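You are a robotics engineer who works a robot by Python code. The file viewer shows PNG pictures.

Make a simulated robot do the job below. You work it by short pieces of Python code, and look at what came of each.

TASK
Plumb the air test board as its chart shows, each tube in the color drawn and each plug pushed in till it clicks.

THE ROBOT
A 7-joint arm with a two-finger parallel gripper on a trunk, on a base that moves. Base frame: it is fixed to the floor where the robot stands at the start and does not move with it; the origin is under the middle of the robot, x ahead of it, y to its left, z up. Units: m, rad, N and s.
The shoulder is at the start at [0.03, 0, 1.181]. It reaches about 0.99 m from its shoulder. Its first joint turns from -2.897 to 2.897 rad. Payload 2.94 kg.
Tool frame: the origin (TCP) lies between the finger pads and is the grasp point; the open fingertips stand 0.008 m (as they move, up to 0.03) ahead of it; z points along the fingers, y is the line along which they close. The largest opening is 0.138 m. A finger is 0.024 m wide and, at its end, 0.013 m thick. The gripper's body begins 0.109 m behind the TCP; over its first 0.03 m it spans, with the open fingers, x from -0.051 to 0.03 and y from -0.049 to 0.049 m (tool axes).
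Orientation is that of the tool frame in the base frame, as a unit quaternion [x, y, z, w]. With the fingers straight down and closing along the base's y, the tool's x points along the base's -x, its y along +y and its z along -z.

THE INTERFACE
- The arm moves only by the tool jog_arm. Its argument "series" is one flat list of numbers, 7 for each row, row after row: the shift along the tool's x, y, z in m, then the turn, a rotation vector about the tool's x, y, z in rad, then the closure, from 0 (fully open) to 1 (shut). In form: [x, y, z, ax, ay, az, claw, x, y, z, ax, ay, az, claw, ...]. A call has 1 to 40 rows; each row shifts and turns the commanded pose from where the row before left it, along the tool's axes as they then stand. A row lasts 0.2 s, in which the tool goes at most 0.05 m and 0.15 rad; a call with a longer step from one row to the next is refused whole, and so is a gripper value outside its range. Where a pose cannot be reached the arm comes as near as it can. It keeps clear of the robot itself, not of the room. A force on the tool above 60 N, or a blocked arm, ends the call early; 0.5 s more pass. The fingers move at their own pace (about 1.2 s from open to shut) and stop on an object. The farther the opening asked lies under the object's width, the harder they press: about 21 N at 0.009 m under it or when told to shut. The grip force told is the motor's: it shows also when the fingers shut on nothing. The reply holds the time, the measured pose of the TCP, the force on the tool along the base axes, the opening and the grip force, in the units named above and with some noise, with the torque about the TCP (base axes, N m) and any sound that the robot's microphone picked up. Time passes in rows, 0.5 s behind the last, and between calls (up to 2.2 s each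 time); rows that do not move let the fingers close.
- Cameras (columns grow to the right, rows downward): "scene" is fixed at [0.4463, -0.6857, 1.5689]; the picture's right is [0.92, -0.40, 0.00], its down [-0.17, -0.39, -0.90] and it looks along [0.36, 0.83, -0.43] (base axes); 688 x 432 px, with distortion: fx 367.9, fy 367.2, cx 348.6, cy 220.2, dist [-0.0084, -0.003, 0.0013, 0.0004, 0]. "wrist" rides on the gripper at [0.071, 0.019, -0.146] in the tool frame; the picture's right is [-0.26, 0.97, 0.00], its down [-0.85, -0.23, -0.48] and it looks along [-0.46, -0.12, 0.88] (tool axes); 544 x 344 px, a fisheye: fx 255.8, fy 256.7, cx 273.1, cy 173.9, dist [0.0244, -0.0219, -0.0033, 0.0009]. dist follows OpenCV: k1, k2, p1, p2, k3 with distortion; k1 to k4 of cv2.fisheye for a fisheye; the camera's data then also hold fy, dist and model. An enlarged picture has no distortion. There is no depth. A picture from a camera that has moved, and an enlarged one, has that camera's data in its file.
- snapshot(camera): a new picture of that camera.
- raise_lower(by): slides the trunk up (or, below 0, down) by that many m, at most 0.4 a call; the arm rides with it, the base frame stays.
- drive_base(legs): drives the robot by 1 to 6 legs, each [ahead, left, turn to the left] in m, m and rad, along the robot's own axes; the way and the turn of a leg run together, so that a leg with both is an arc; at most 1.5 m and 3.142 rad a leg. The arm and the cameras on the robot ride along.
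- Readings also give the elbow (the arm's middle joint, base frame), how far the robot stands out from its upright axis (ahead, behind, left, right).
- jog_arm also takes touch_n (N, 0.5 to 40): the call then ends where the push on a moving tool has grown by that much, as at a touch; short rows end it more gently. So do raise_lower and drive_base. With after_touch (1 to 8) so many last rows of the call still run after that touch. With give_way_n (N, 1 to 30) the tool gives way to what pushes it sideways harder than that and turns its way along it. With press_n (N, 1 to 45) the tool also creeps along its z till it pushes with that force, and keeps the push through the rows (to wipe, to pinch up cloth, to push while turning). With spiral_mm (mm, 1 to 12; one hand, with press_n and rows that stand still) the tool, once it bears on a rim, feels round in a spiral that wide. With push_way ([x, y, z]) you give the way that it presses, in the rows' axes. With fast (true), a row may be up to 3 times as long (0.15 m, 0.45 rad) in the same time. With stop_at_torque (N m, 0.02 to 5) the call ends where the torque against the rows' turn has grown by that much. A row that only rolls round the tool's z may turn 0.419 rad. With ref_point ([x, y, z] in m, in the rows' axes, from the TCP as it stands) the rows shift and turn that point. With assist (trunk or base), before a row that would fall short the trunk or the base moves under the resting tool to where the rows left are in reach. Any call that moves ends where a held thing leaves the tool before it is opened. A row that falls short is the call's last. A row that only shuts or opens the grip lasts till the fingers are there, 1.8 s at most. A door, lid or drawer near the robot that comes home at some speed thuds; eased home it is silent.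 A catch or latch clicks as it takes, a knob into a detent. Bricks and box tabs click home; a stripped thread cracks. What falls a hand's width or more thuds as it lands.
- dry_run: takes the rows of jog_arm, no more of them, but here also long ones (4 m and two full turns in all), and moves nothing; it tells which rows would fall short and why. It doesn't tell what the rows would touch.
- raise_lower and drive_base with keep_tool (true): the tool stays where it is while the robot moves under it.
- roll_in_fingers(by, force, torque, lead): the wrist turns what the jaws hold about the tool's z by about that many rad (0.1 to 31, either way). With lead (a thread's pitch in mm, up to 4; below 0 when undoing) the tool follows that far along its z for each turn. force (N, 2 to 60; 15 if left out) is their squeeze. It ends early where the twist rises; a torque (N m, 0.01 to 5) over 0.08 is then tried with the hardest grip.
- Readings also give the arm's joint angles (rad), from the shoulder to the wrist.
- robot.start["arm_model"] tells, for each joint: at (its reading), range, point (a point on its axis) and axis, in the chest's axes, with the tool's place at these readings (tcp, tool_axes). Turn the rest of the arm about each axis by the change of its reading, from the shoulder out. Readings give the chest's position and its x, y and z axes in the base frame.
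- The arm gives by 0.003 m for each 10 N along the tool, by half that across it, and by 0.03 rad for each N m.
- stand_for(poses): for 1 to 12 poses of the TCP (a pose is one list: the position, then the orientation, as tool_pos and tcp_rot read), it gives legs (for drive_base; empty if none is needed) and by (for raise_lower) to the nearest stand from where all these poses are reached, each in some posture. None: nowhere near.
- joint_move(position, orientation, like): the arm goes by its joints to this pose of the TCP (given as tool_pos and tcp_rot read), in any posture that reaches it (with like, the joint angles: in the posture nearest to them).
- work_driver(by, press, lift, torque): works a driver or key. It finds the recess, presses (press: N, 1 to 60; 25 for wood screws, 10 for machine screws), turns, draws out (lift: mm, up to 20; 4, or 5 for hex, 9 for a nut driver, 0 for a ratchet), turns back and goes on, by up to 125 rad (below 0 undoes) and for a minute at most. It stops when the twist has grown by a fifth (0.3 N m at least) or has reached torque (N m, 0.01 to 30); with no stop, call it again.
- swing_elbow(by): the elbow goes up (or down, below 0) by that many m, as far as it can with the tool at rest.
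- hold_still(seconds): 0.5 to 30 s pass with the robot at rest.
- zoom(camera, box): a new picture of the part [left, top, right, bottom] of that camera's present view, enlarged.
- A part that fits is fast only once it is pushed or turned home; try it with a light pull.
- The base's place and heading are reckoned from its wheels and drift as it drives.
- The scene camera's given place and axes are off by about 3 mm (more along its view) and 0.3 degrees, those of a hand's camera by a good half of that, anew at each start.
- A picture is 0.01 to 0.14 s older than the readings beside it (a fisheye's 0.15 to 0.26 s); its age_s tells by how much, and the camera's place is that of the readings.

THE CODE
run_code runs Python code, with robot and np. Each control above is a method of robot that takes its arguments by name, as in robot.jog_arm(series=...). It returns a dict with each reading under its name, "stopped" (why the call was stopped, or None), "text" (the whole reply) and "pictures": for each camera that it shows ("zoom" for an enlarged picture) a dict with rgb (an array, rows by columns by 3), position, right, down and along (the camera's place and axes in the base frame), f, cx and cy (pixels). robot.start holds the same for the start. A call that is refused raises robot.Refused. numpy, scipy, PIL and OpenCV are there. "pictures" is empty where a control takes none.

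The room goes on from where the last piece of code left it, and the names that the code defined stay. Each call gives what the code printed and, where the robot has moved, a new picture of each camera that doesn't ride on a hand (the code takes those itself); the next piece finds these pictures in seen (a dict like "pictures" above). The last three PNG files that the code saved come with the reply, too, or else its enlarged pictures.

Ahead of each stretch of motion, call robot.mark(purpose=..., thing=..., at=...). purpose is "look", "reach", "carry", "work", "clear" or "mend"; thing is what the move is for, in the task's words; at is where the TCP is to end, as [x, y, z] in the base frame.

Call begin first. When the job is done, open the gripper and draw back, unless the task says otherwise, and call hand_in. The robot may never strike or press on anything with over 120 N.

Request:
begin()

```text
The code runs in /workdir/runs/start0.
time: 0.0
tool_pos: [0.4448, -0.1534, 1.0002]
tcp_rot: [0.0, 1.0, 0.0, 0.0]
ft_force: [0.9, 0.1, -0.7]
moment: [0.01, 0.0, 0.01]
finger_gap: 0.1381
finger_force: 0.1
joint angles: [0.175, 0.414, -0.213, 1.963, 0.122, 0.777, -0.457]
elbow: [0.2012, -0.0374, 1.4987]
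trunk travel left (down, up): [-0.401, 0.052]
robot x, y, heading: [-0.0022, 0.0007, 0.001]
stands out: [0.497, 0.283, 0.283, 0.283]
chest position: [0.0005, -0.0001, 1.181]
chest axes: [[1.0, 0.0, 0.0], [0.0, 1.0, 0.0], [0.0, 0.0, 1.0]]
at 0 s; pictures: scene
```

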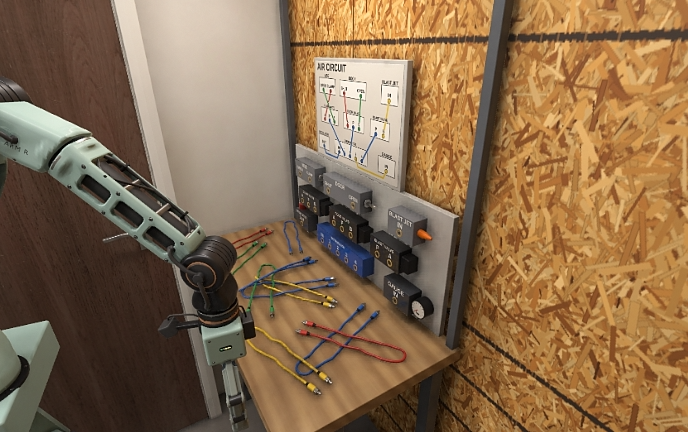

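```python
from PIL import Image
import os
print(robot.start.keys())
print(robot.start['arm_model'])
print(robot.start['text'])
def save(p,name,scale=1):
    im=Image.fromarray(np.asarray(p['rgb']).astype(np.uint8))
    if scale!=1: im=im.resize((int(im.width*scale),int(im.height*scale)),Image.LANCZOS)
    im.save(name)
r=robot.zoom(camera='scene',box=[305,50,425,195]); save(r['pictures']['zoom'],'z1.png'); print({k:v for k,v in r['pictures']['zoom'].items() if k!='rgb'}, r['pictures']['zoom']['rgb'].shape)
r=robot.zoom(camera='scene',box=[285,140,465,340]); save(r['pictures']['zoom'],'z2.png')
r=robot.zoom(camera='scene',box=[215,210,425,410]); save(r['pictures']['zoom'],'z3.png')
```

```text
dict_keys(['stopped', 'text', 'time', 'tool_pos', 'tcp_rot', 'ft_force', 'moment', 'finger_gap', 'finger_force', 'joint angles', 'elbow', 'trunk travel left (down, up)', 'robot x, y, heading', 'stands out', 'chest position', 'chest axes', 'pictures', 'arm_model'])
{'at': [0.17523, 0.41312, -0.21328, 1.96297, 0.12147, 0.77754, -0.4578], 'range': [[-2.86234, 2.86234], [-1.46608, 2.05949], [-2.56563, 2.56563], [0.03491, 2.56563], [-2.86234, 2.86234], [-2.00713, 2.00713], [-3.00197, 3.00197]], 'point': [[0.03, 0.0, -0.14], [0.03, 0.0, 0.0], [0.0727, -0.0076, 0.0989], [0.2012, -0.0377, 0.3163], [0.2952, -0.0794, 0.2603], [0.445, -0.1532, 0.0907], [0.445, -0.1532, 0.0207]], 'axis': [[0.0, 0.0, -1.0], [0.1743, 0.9847, 0.0], [0.3954, -0.07, 0.9159], [0.3613, 0.9286, -0.085], [0.6293, -0.3101, -0.7127], [0.442, 0.897, -0.0001], [0.0, -0.0001, -1.0]], 'slides': [False, False, False, False, False, False, False], 'tcp': [0.445, -0.1532, -0.1813], 'tool_axes': [[-1.0, 0.0, 0.0], [0.0, 1.0, -0.0001], [0.0, -0.0001, -1.0]]}
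time: 0.0
tool_pos: [0.4448, -0.1534, 1.0002]
tcp_rot: [0.0, 1.0, 0.0, 0.0]
ft_force: [0.9, 0.1, -0.7]
moment: [0.01, 0.0, 0.01]
finger_gap: 0.1381
finger_force: 0.1
joint angles: [0.175, 0.414, -0.213, 1.963, 0.122, 0.777, -0.457]
elbow: [0.2012, -0.0374, 1.4987]
trunk travel left (down, up): [-0.401, 0.052]
robot x, y, heading: [-0.0022, 0.0007, 0.001]
stands out: [0.497, 0.283, 0.283, 0.283]
chest position: [0.0005, -0.0001, 1.181]
chest axes: [[1.0, 0.0, 0.0], [0.0, 1.0, 0.0], [0.0, 0.0, 1.0]]
{'position': array([ 0.4463, -0.6857,  1.5689]), 'right': array([ 0.9157, -0.4019,  0.    ]), 'down': array([-0.1718, -0.3915, -0.904 ]), 'along': array([ 0.3633,  0.8278, -0.4275]), 'f': 1091.7, 'cx': 295.2, 'cy': 507.9, 'age_s': 0.063} (433, 688, 3)
at 0 s; pictures: z1.png, z2.png, z3.png
```

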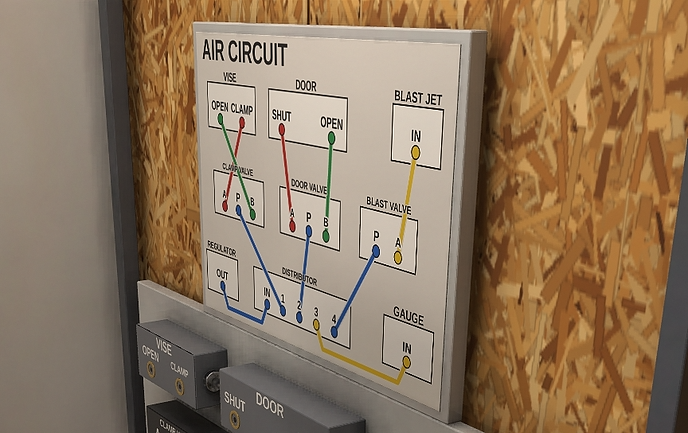

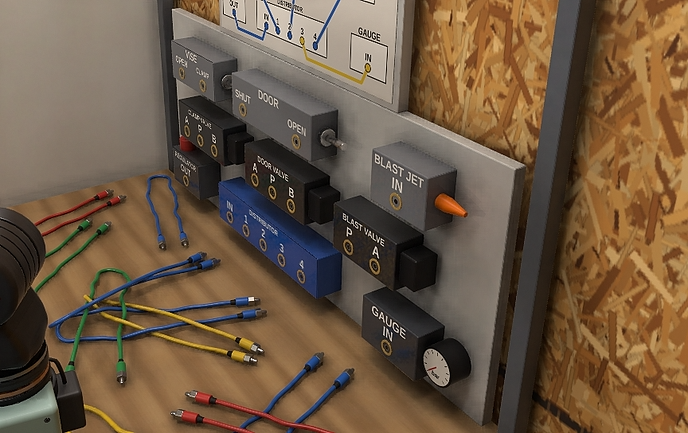

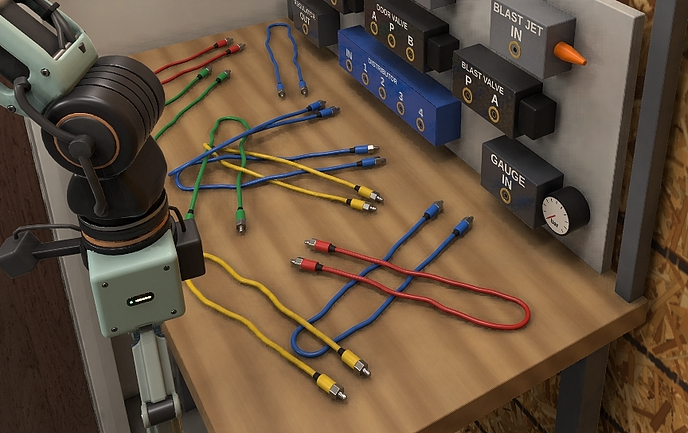

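```python
r=robot.zoom(camera='scene',box=[312,70,370,170]); save(r['pictures']['zoom'],'z1.png',1.5)
r=robot.zoom(camera='scene',box=[270,330,385,402]); save(r['pictures']['zoom'],'z2.png',1.5)
r=robot.snapshot(camera='wrist'); save(r['pictures']['wrist'],'z3.png',2);print({k:v for k,v in r['pictures']['wrist'].items() if k!='rgb'})
print({k:v for k,v in robot.start['pictures']['scene'].items() if k!='rgb'})
```

```text
{'position': array([ 0.3741, -0.1327,  1.1459]), 'right': array([ 2.618e-01,  9.652e-01, -2.000e-04]), 'down': array([ 0.8492, -0.2303,  0.4752]), 'along': array([ 0.4586, -0.1245, -0.8799]), 'f': 255.8, 'cx': 273.1, 'cy': 173.9, 'fy': 256.7, 'dist': array([ 0.0244, -0.0219, -0.0033,  0.0009]), 'model': 'fisheye', 'age_s': 0.175}
{'position': array([ 0.4463, -0.6857,  1.5689]), 'right': array([ 0.9157, -0.4019,  0.    ]), 'down': array([-0.1718, -0.3915, -0.904 ]), 'along': array([ 0.3633,  0.8278, -0.4275]), 'f': 367.9, 'cx': 348.6, 'cy': 220.2, 'fy': 367.2, 'dist': array([-0.0084, -0.003 ,  0.0013,  0.0004,  0.    ]), 'model': 'radial', 'age_s': 0.063}
at 0 s; pictures: z1.png, z2.png, z3.png
```

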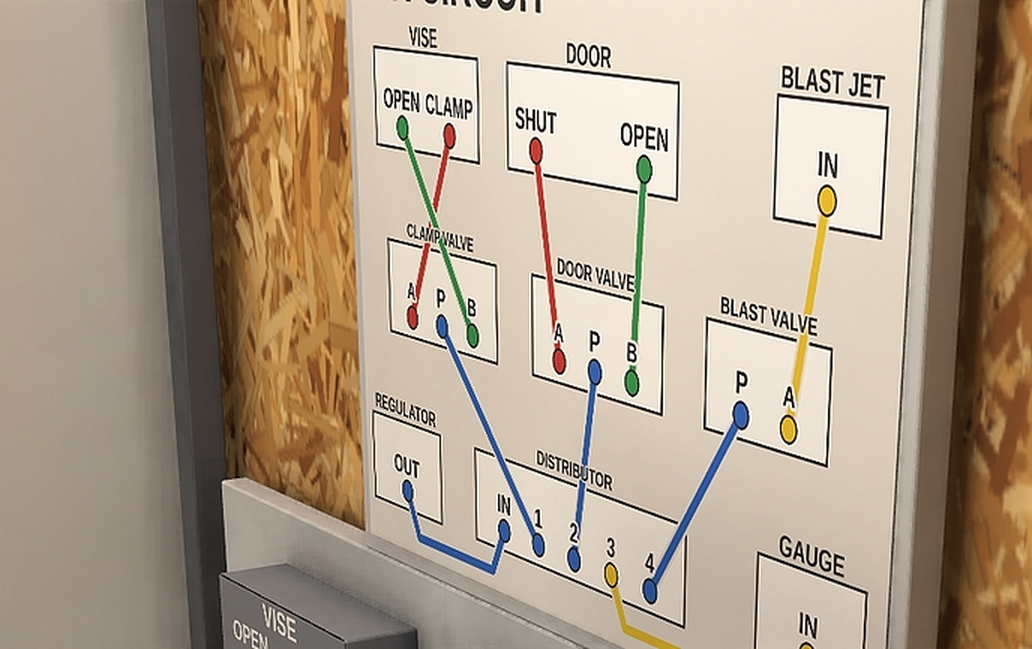

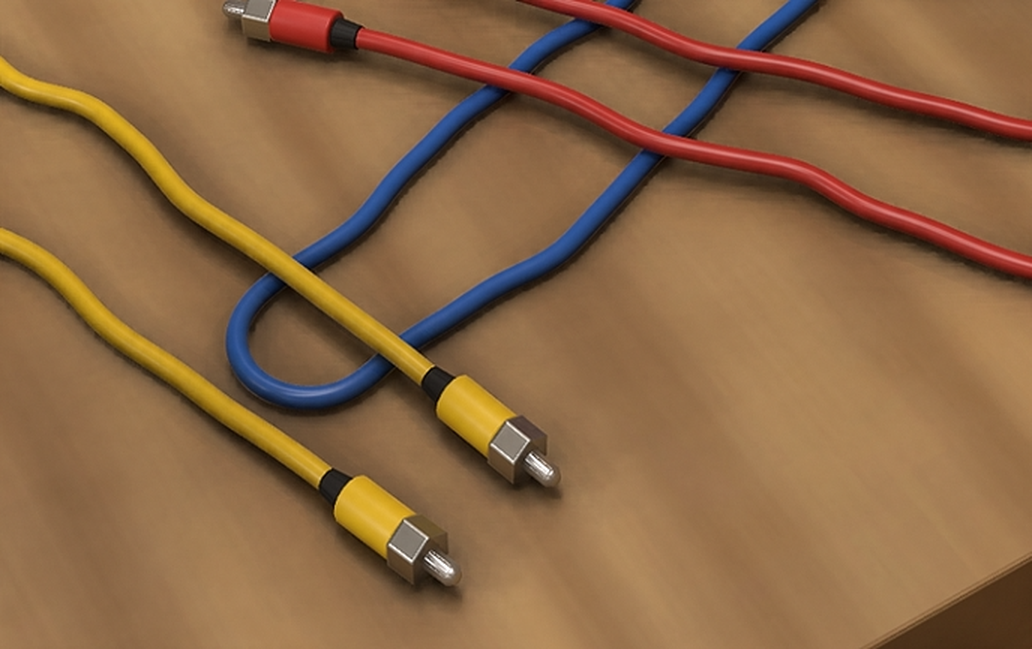

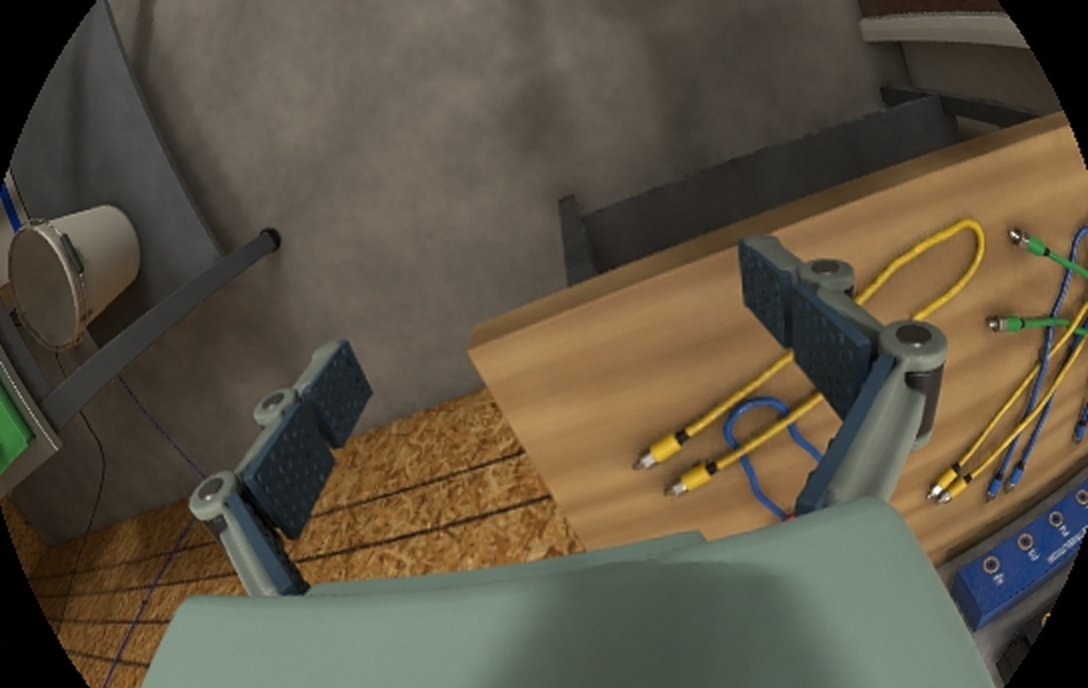

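```python
import cv2, pickle
from scipy.spatial.transform import Rotation as Rot
from scipy.optimize import least_squares
from PIL import ImageDraw
np.set_printoptions(precision=4,suppress=True,linewidth=160)
def camR(c): return np.array([c['right'],c['down'],c['along']],float)
def proj(c,P):
    P=np.atleast_2d(np.asarray(P,float)); X=(P-c['position'])@camR(c).T
    fy=c.get('fy',c['f']); m=c.get('model',None)
    if m=='fisheye':
        r=np.hypot(X[:,0],X[:,1]); th=np.arctan2(r,X[:,2]); k=c['dist']
        td=th*(1+k[0]*th**2+k[1]*th**4+k[2]*th**6+k[3]*th**8); s=td/np.maximum(r,1e-12)
        x,y=X[:,0]*s,X[:,1]*s
    else:
        x,y=X[:,0]/X[:,2],X[:,1]/X[:,2]
        if m=='radial':
            k=c['dist']; r2=x*x+y*y; s=1+k[0]*r2+k[1]*r2**2+k[4]*r2**3
            x,y=x*s+2*k[2]*x*y+k[3]*(r2+2*x*x), y*s+k[2]*(r2+2*y*y)+2*k[3]*x*y
    return np.c_[c['f']*x+c['cx'],fy*y+c['cy']]
def ray(c,uv):
    fy=c.get('fy',c['f']); m=c.get('model',None)
    x,y=(uv[0]-c['cx'])/c['f'],(uv[1]-c['cy'])/fy
    if m=='fisheye':
        td=np.hypot(x,y); th=td; k=c['dist']
        for _ in range(30): th=td/(1+k[0]*th**2+k[1]*th**4+k[2]*th**6+k[3]*th**8)
        d=np.array([x/td*np.sin(th),y/td*np.sin(th),np.cos(th)])
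    else:
        if m=='radial':
            K=np.array([[c['f'],0,c['cx']],[0,fy,c['cy']],[0,0,1]])
            x,y=cv2.undistortPoints(np.array([[uv]],float),K,np.array(c['dist'],float))[0,0]
        d=np.array([x,y,1.0])
    d=camR(c).T@d; return np.array(c['position'],float), d/np.linalg.norm(d)
def hit(c,uv,n,k):
    o,d=ray(c,uv); n=np.array(n,float); return o+d*(k-n@o)/(n@d)
def hitz(c,uv,z): return hit(c,uv,[0,0,1],z)
def tri(obs):
    A=np.zeros((3,3));b=np.zeros(3);L=[]
    for c,uv in obs:
        o,d=ray(c,uv);M=np.eye(3)-np.outer(d,d);A+=M;b+=M@o;L.append((o,M))
    P=np.linalg.solve(A,b); return P,[round(float(np.linalg.norm(M@(P-o))),4) for o,M in L]
def zoom(cam,box):
    return robot.zoom(camera=cam,box=[float(b) for b in box])['pictures']['zoom']
def info(p): return {k:v for k,v in p.items() if k!='rgb'}
def grid(p,name,scale=1.5,step=50):
    im=Image.fromarray(np.asarray(p['rgb']).astype(np.uint8)); W,H=im.size
    im=im.resize((int(W*scale),int(H*scale)),Image.LANCZOS); d=ImageDraw.Draw(im)
    for x in range(0,W,step):
        d.line([((x+.5)*scale,0),((x+.5)*scale,8)],fill=(255,255,255)); d.text(((x+.5)*scale+2,8),str(x),fill=(255,255,255))
    for y in range(0,H,step):
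        d.line([(0,(y+.5)*scale),(8,(y+.5)*scale)],fill=(255,255,255)); d.text((10,(y+.5)*scale),str(y),fill=(255,255,255))
    im.save(name)
S0=robot.start['pictures']['scene']; W0=r['pictures']['wrist']
Za=zoom('scene',[285,160,400,232]); Zb=zoom('scene',[300,212,415,284]); Zc=zoom('wrist',[440,220,544,344])
save(Za,'z1.png',2);save(Zb,'z2.png',2);save(Zc,'z3.png',2)
print(info(Za),info(Zb),info(Zc),Zc['rgb'].shape)
```

```text
{'position': array([ 0.4463, -0.6857,  1.5689]), 'right': array([ 0.9157, -0.4019,  0.    ]), 'down': array([-0.1718, -0.3915, -0.904 ]), 'along': array([ 0.3633,  0.8278, -0.4275]), 'f': 2199.1, 'cx': 380.4, 'cy': 361.8, 'age_s': 0.063} {'position': array([ 0.4463, -0.6857,  1.5689]), 'right': array([ 0.9157, -0.4019,  0.    ]), 'down': array([-0.1718, -0.3915, -0.904 ]), 'along': array([ 0.3633,  0.8278, -0.4275]), 'f': 2200.6, 'cx': 290.8, 'cy': 50.0, 'age_s': 0.063} {'position': array([ 0.3741, -0.1327,  1.1459]), 'right': array([ 0.2618,  0.9652, -0.0002]), 'down': array([ 0.8492, -0.2303,  0.4752]), 'along': array([ 0.4586, -0.1245, -0.8799]), 'f': 281.4, 'cx': -59.7, 'cy': -59.7, 'age_s': 0.175} (544, 544, 3)
at 0 s; pictures: z1.png, z2.png, z3.png
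```

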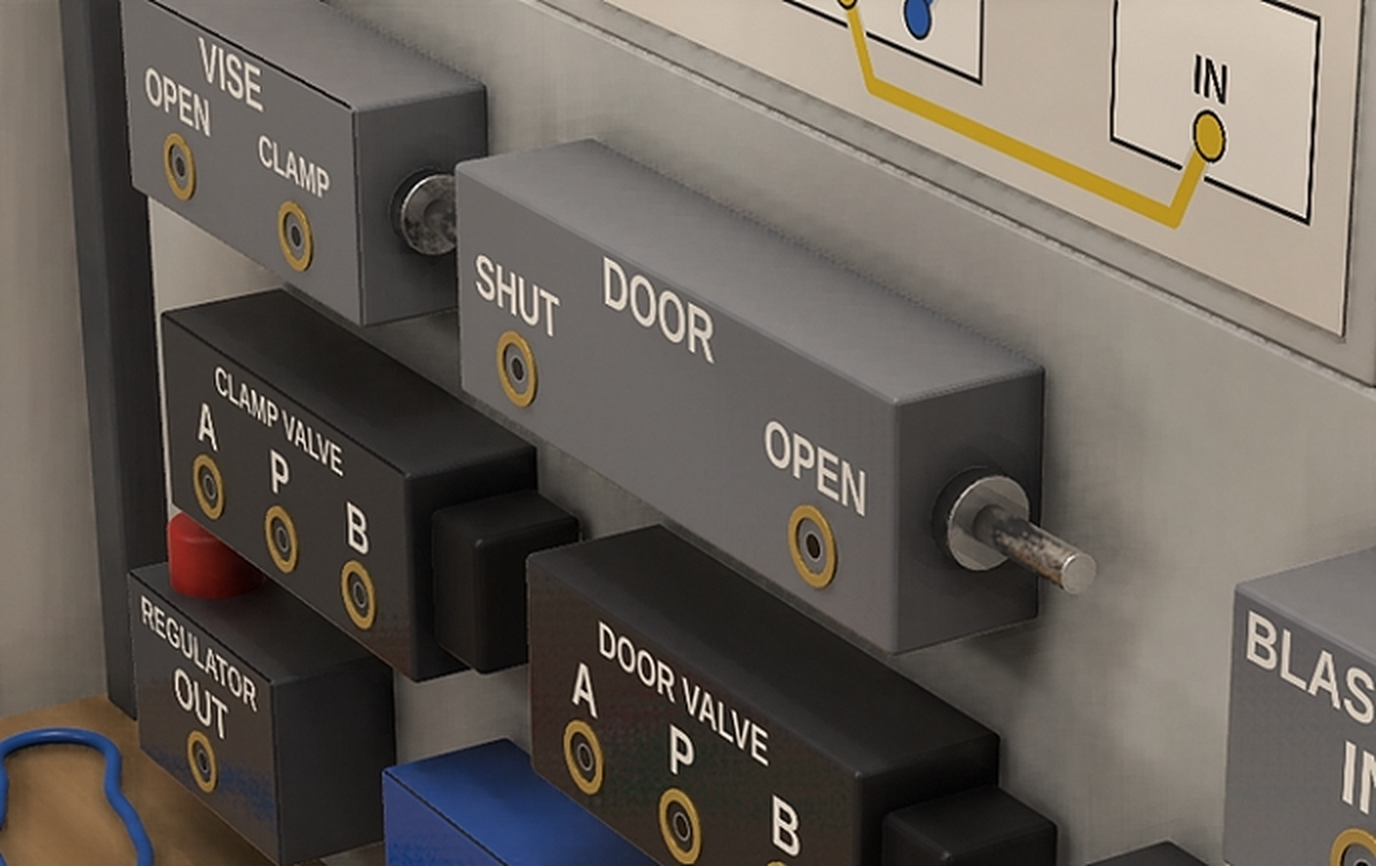

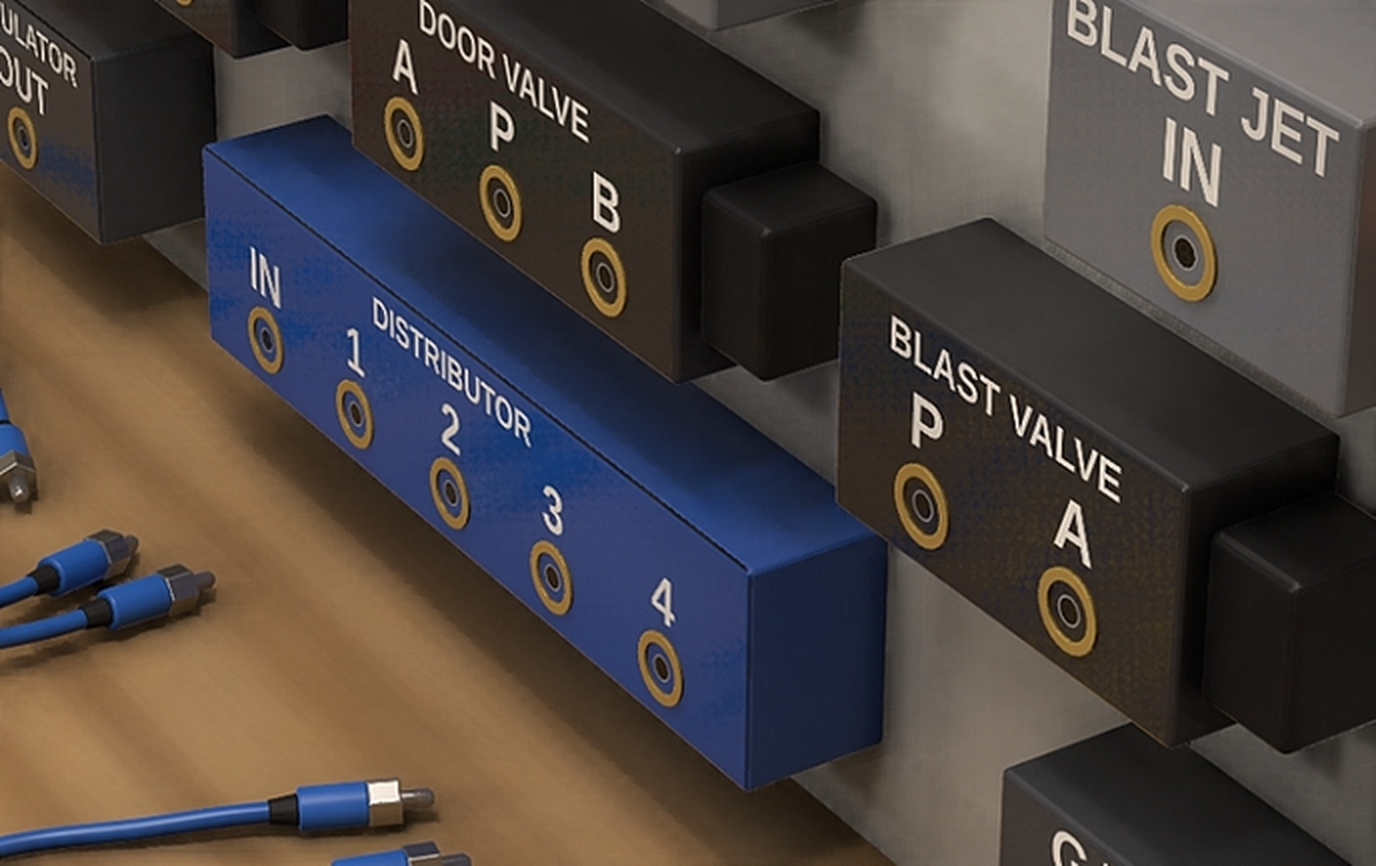

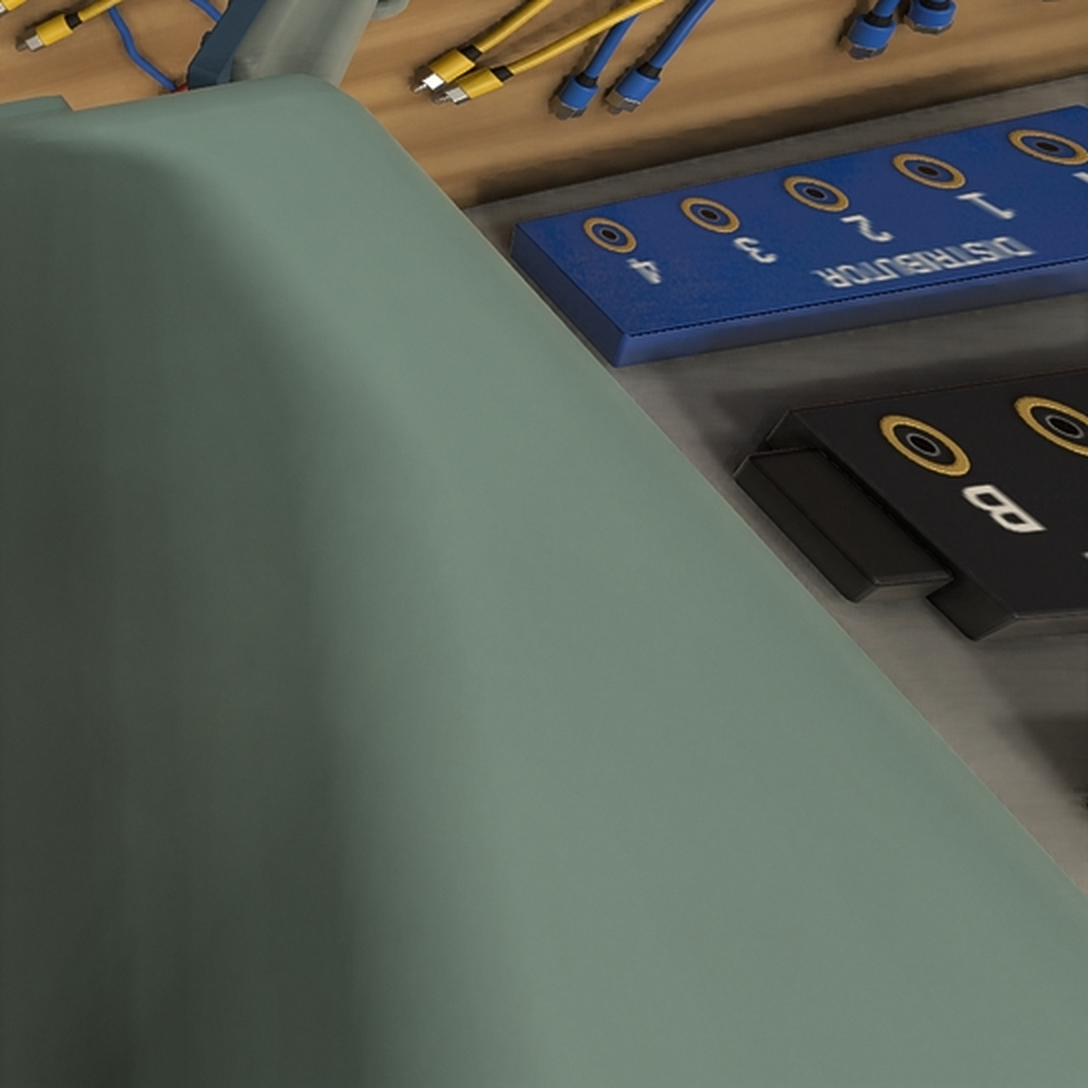

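```python
def u2(x,y,s=2): return ((x+.5)/s-.5,(y+.5)/s-.5)
pairs={'D4':((660,668),(609,235)),'D3':((551,577),(710,215)),'D2':((450,493),(816,193)),'D1':((354,413),(929,171)),'DIN':((265,341),(1050,147)),'DB':((604,277),(925,445)),'DP':((500,203),(1066,425))}
for k,(a,b) in pairs.items(): print(k,*tri([(Zb,u2(*a)),(Zc,u2(*b))]))
print('blue sleeve',tri([(Zb,u2(333,806)),(Zc,u2(637,88))]))
Zd=zoom('scene',[270,330,385,402]); Ze=zoom('wrist',[300,190,400,270]); save(Ze,'z1.png',2)
Zf=zoom('scene',[345,195,460,267]);Zg=zoom('scene',[350,255,465,327]); save(Zf,'z2.png',2);save(Zg,'z3.png',2)
```

```text
D4 [0.8694 0.2292 0.9269] [0.0035, 0.0035]
D3 [0.8606 0.2834 0.9274] [0.0037, 0.0037]
D2 [0.8521 0.3377 0.9272] [0.0038, 0.0038]
D1 [0.8426 0.3903 0.9284] [0.0036, 0.0036]
DIN [0.8331 0.4427 0.929 ] [0.004, 0.004]
DB [0.8644 0.2566 1.0331] [0.0033, 0.0033]
DP [0.8562 0.3082 1.0328] [0.0033, 0.0033]
blue sleeve (array([0.7878, 0.2652, 0.8829]), [0.004, 0.004])
at 0 s; pictures: z1.png, z2.png, z3.png
```

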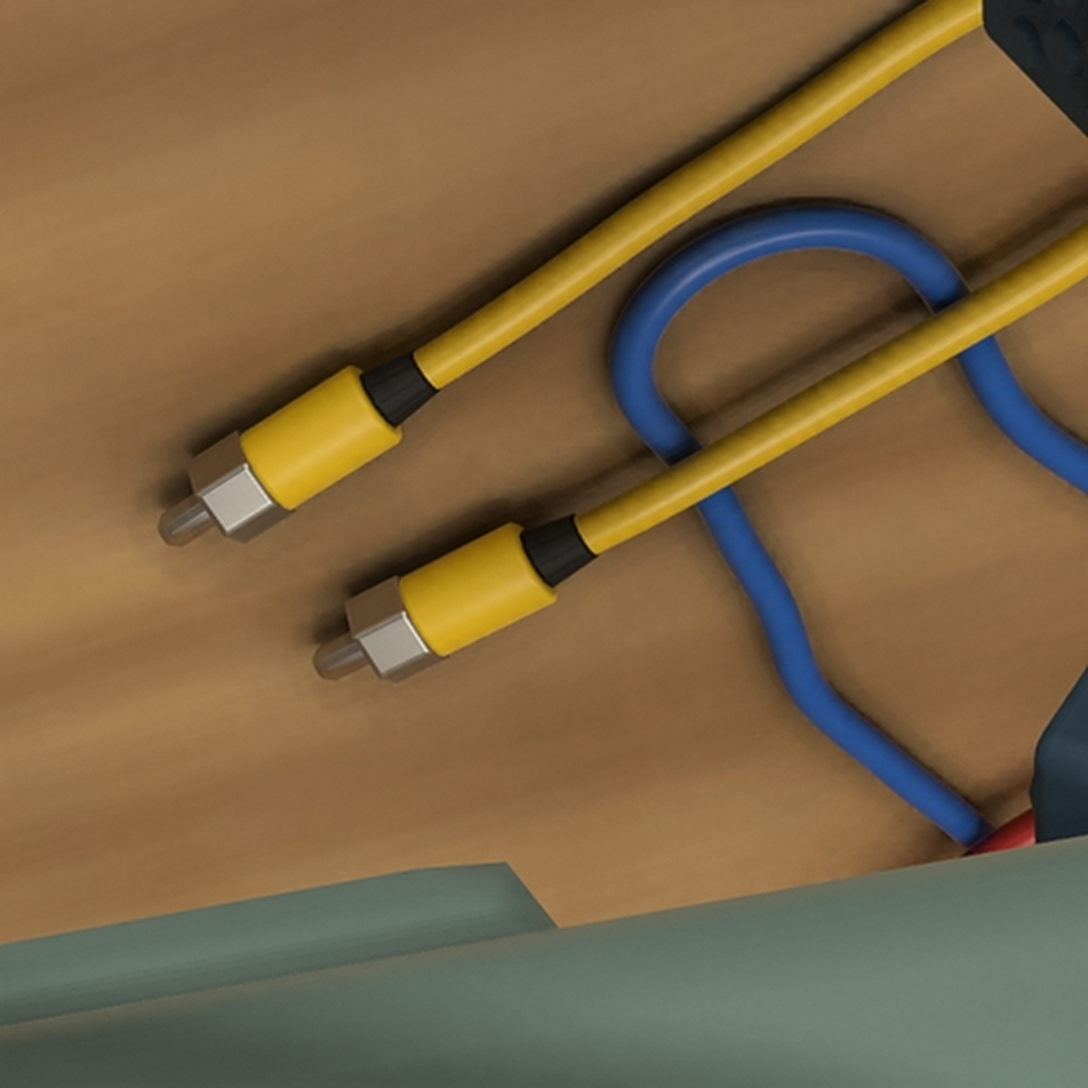

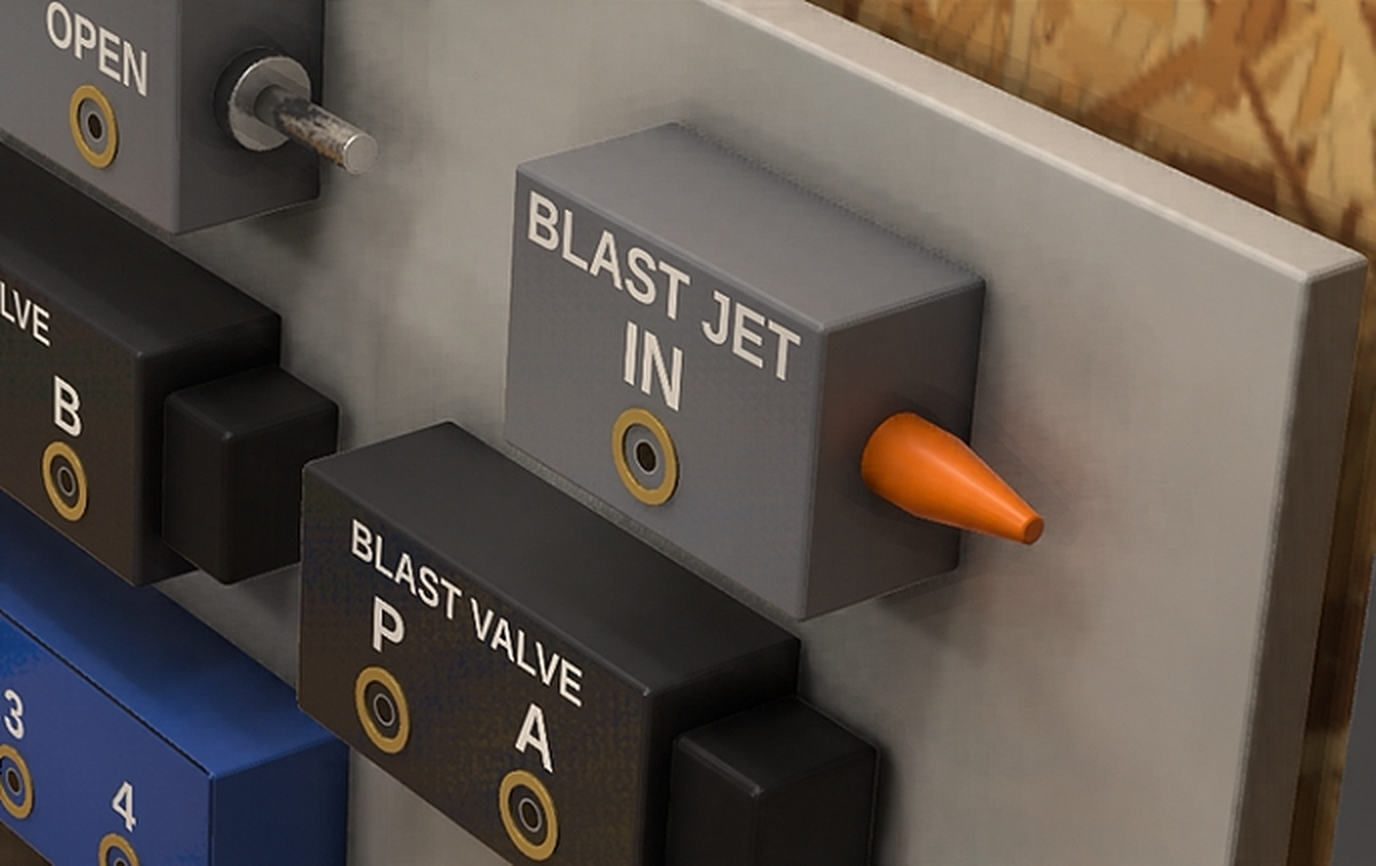

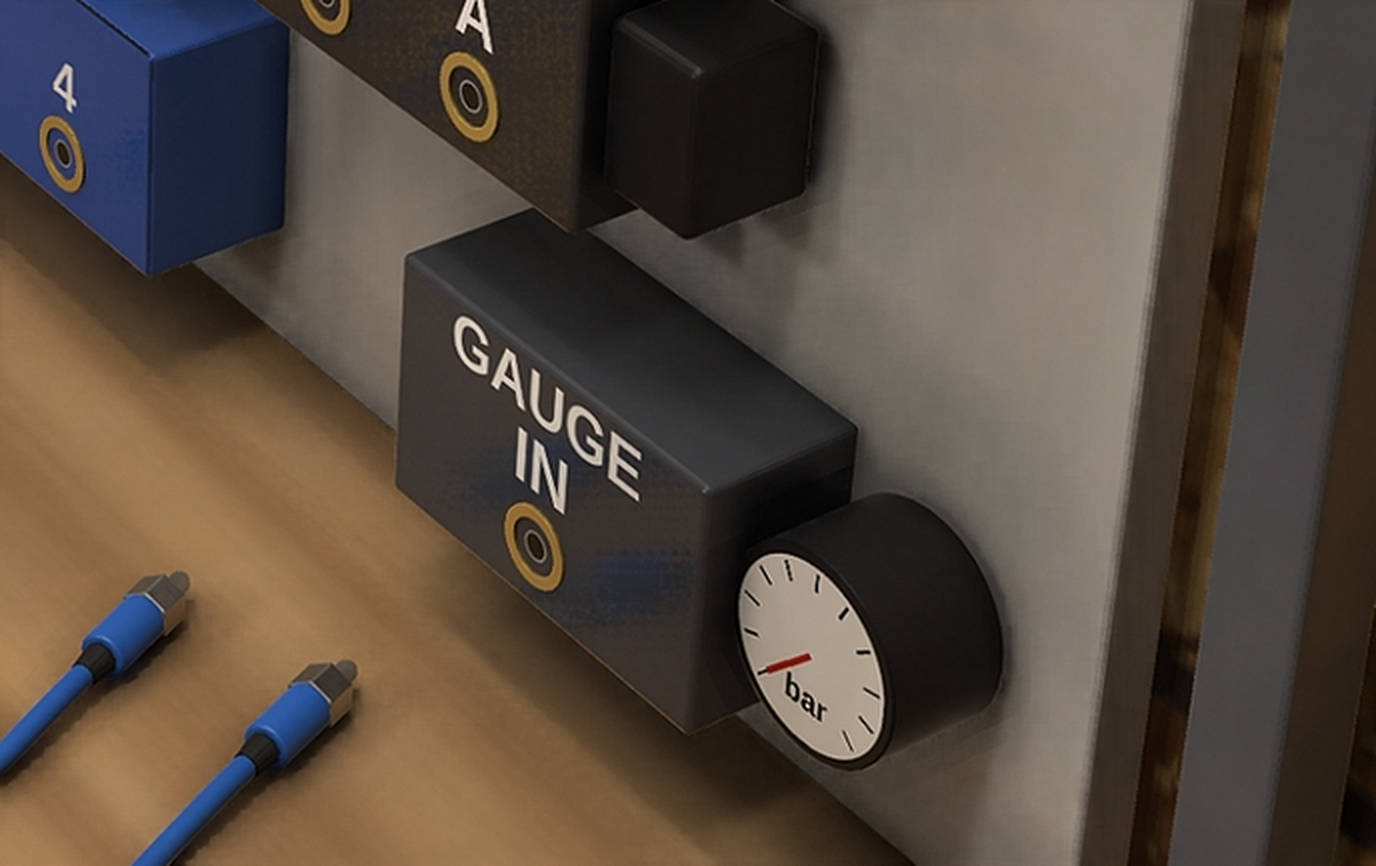

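```python
for n,a,b in [('tip1',(459,578),(162,534)),('sl1',(367,514),(320,438)),('boot1',(326,480),(427,370)),('tip2',(559,481),(316,667)),('sl2',(476,415),(478,590)),('boot2',(427,375),(587,533))]:
    print(n,*tri([(Zd,u2(*a,1.5)),(Ze,u2(*b))]))
P=np.array([tri([(Zb,u2(*a)),(Zc,u2(*b))])[0] for a,b in pairs.values()])
c=P.mean(0); u,s,vt=np.linalg.svd((P-c)[:,:2]); N=np.r_[vt[1],0]; N*=np.sign(N[0]); K=N@c; print(N,K,np.degrees(np.arctan2(N[1],N[0])))
portpx={'VO':(Za,(179,166)),'VC':(Za,(295,236)),'DS':(Za,(517,368)),'DO':(Za,(812,546)),'CA':(Za,(208,486)),'CP':(Za,(281,538)),'CB':(Za,(358,594)),'RO':(Za,(202,761)),
'DA':(Zb,(404,133)),'DP':(Zb,(500,203)),'DB':(Zb,(604,277)),'MI':(Zb,(265,341)),'M1':(Zb,(354,413)),'M2':(Zb,(450,493)),'M3':(Zb,(551,577)),'M4':(Zb,(660,668)),'BP':(Zb,(921,506)),'BA':(Zb,(1067,611)),'JI':(Zb,(1183,253)),'GI':(Zg,(533,546))}
port={}
T=np.array([-N[1],N[0],0])
for k,(z,a) in portpx.items():
    port[k]=hit(z,u2(*a),N,K); print(k,port[k],round(port[k]@T,4))
```

```text
tip1 [ 0.6213 -0.1383  0.8755] [0.0028, 0.0028]
sl1 [ 0.6061 -0.1134  0.8786] [0.0033, 0.0033]
boot1 [ 0.6006 -0.0966  0.8754] [0.0033, 0.0033]
tip2 [ 0.6546 -0.1204  0.8748] [0.003, 0.003]
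sl2 [ 0.6415 -0.095   0.8782] [0.0033, 0.0033]
boot2 [ 0.6339 -0.0783  0.879 ] [0.0032, 0.0032]
[ 0.9861  0.166  -0.    ] 0.8955187976984293 9.55744657898669
VO [0.8085 0.5918 1.1396] 0.4493
VC [0.8213 0.5156 1.1388] 0.3721
DS [0.8431 0.3864 1.1381] 0.2411
DO [0.8674 0.242  1.1367] 0.0946
CA [0.8097 0.5844 1.0344] 0.4418
CP [0.8181 0.5348 1.0341] 0.3915
CB [0.8264 0.4853 1.0333] 0.3414
RO [0.8069 0.601  0.9296] 0.4587
DA [0.8484 0.355  1.0317] 0.2092
DP [0.8567 0.3052 1.0309] 0.1587
DB [0.8653 0.2546 1.0306] 0.1074
MI [0.8341 0.4395 0.9266] 0.2949
M1 [0.843  0.3867 0.9265] 0.2414
M2 [0.852  0.3333 0.9257] 0.1872
M3 [0.8609 0.2805 0.9249] 0.1337
M4 [0.8699 0.2272 0.924 ] 0.0796
BP [0.8882 0.1185 1.0289] -0.0306
BA [0.8974 0.0638 1.0284] -0.0861
JI [0.9026 0.0327 1.1348] -0.1177
GI [0.9027 0.0321 0.9209] -0.1182
at 0 s; pictures: none, as the robot has not moved
```

```python
def ortho(cams,x0,x1,y0,y1,z,res=0.0007):
    # picture: up = +x , left = +y
    H=int((x1-x0)/res);W=int((y1-y0)/res)
    X,Y=np.meshgrid(x1-(np.arange(H)+.5)*res,y1-(np.arange(W)+.5)*res,indexing='ij')
    P=np.c_[X.ravel(),Y.ravel(),np.full(X.size,z)]
    out=np.zeros((H,W,3),np.uint8)
    for c in cams:
        uv=proj(c,P).reshape(H,W,2).astype(np.float32); h,w=c['rgb'].shape[:2]
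        fr=((P-c['position'])@c['along']).reshape(H,W)>0
        ok=(uv[...,0]>=0)&(uv[...,0]<=w-1)&(uv[...,1]>=0)&(uv[...,1]<=h-1)&fr
        im=cv2.remap(np.asarray(c['rgb']).astype(np.uint8),uv[...,0],uv[...,1],cv2.INTER_LINEAR); out[ok]=im[ok]
    im=Image.fromarray(out); d=ImageDraw.Draw(im)
    st=0.1 if (y1-y0)>0.45 else 0.05 if (y1-y0)>0.2 else 0.02
    for x in np.arange(np.ceil(x0/st)*st,x1,st):
        for y in np.arange(np.ceil(y0/st)*st,y1,st):
            u,v=(y1-y)/res,(x1-x)/res; d.line([(u-4,v),(u+4,v)],fill=(255,255,255));d.line([(u,v-4),(u,v+4)],fill=(255,255,255))
        d.text((2,(x1-x)/res),'%.2f'%x,fill=(255,255,255))
    for y in np.arange(np.ceil(y0/st)*st,y1,st): d.text(((y1-y)/res,2),'%.2f'%y,fill=(255,255,255))
    return im
def scene_tiles(x0=190,x1=470,y0=200,y1=432):
    L=[]
    for x in range(x0,x1,108):
        for y in range(y0,y1,66):
            yy=min(y,432-72); L.append(zoom('scene',[x,yy,x+115,yy+72]))
    return L
tiles=scene_tiles()
ortho(tiles,0.35,1.0,-0.3,0.8,0.874).save('z1.png')
ortho([W0],0.35,1.0,-0.3,0.8,0.874).save('z2.png')
```

```text
at 0 s; pictures: z1.png, z2.png
```

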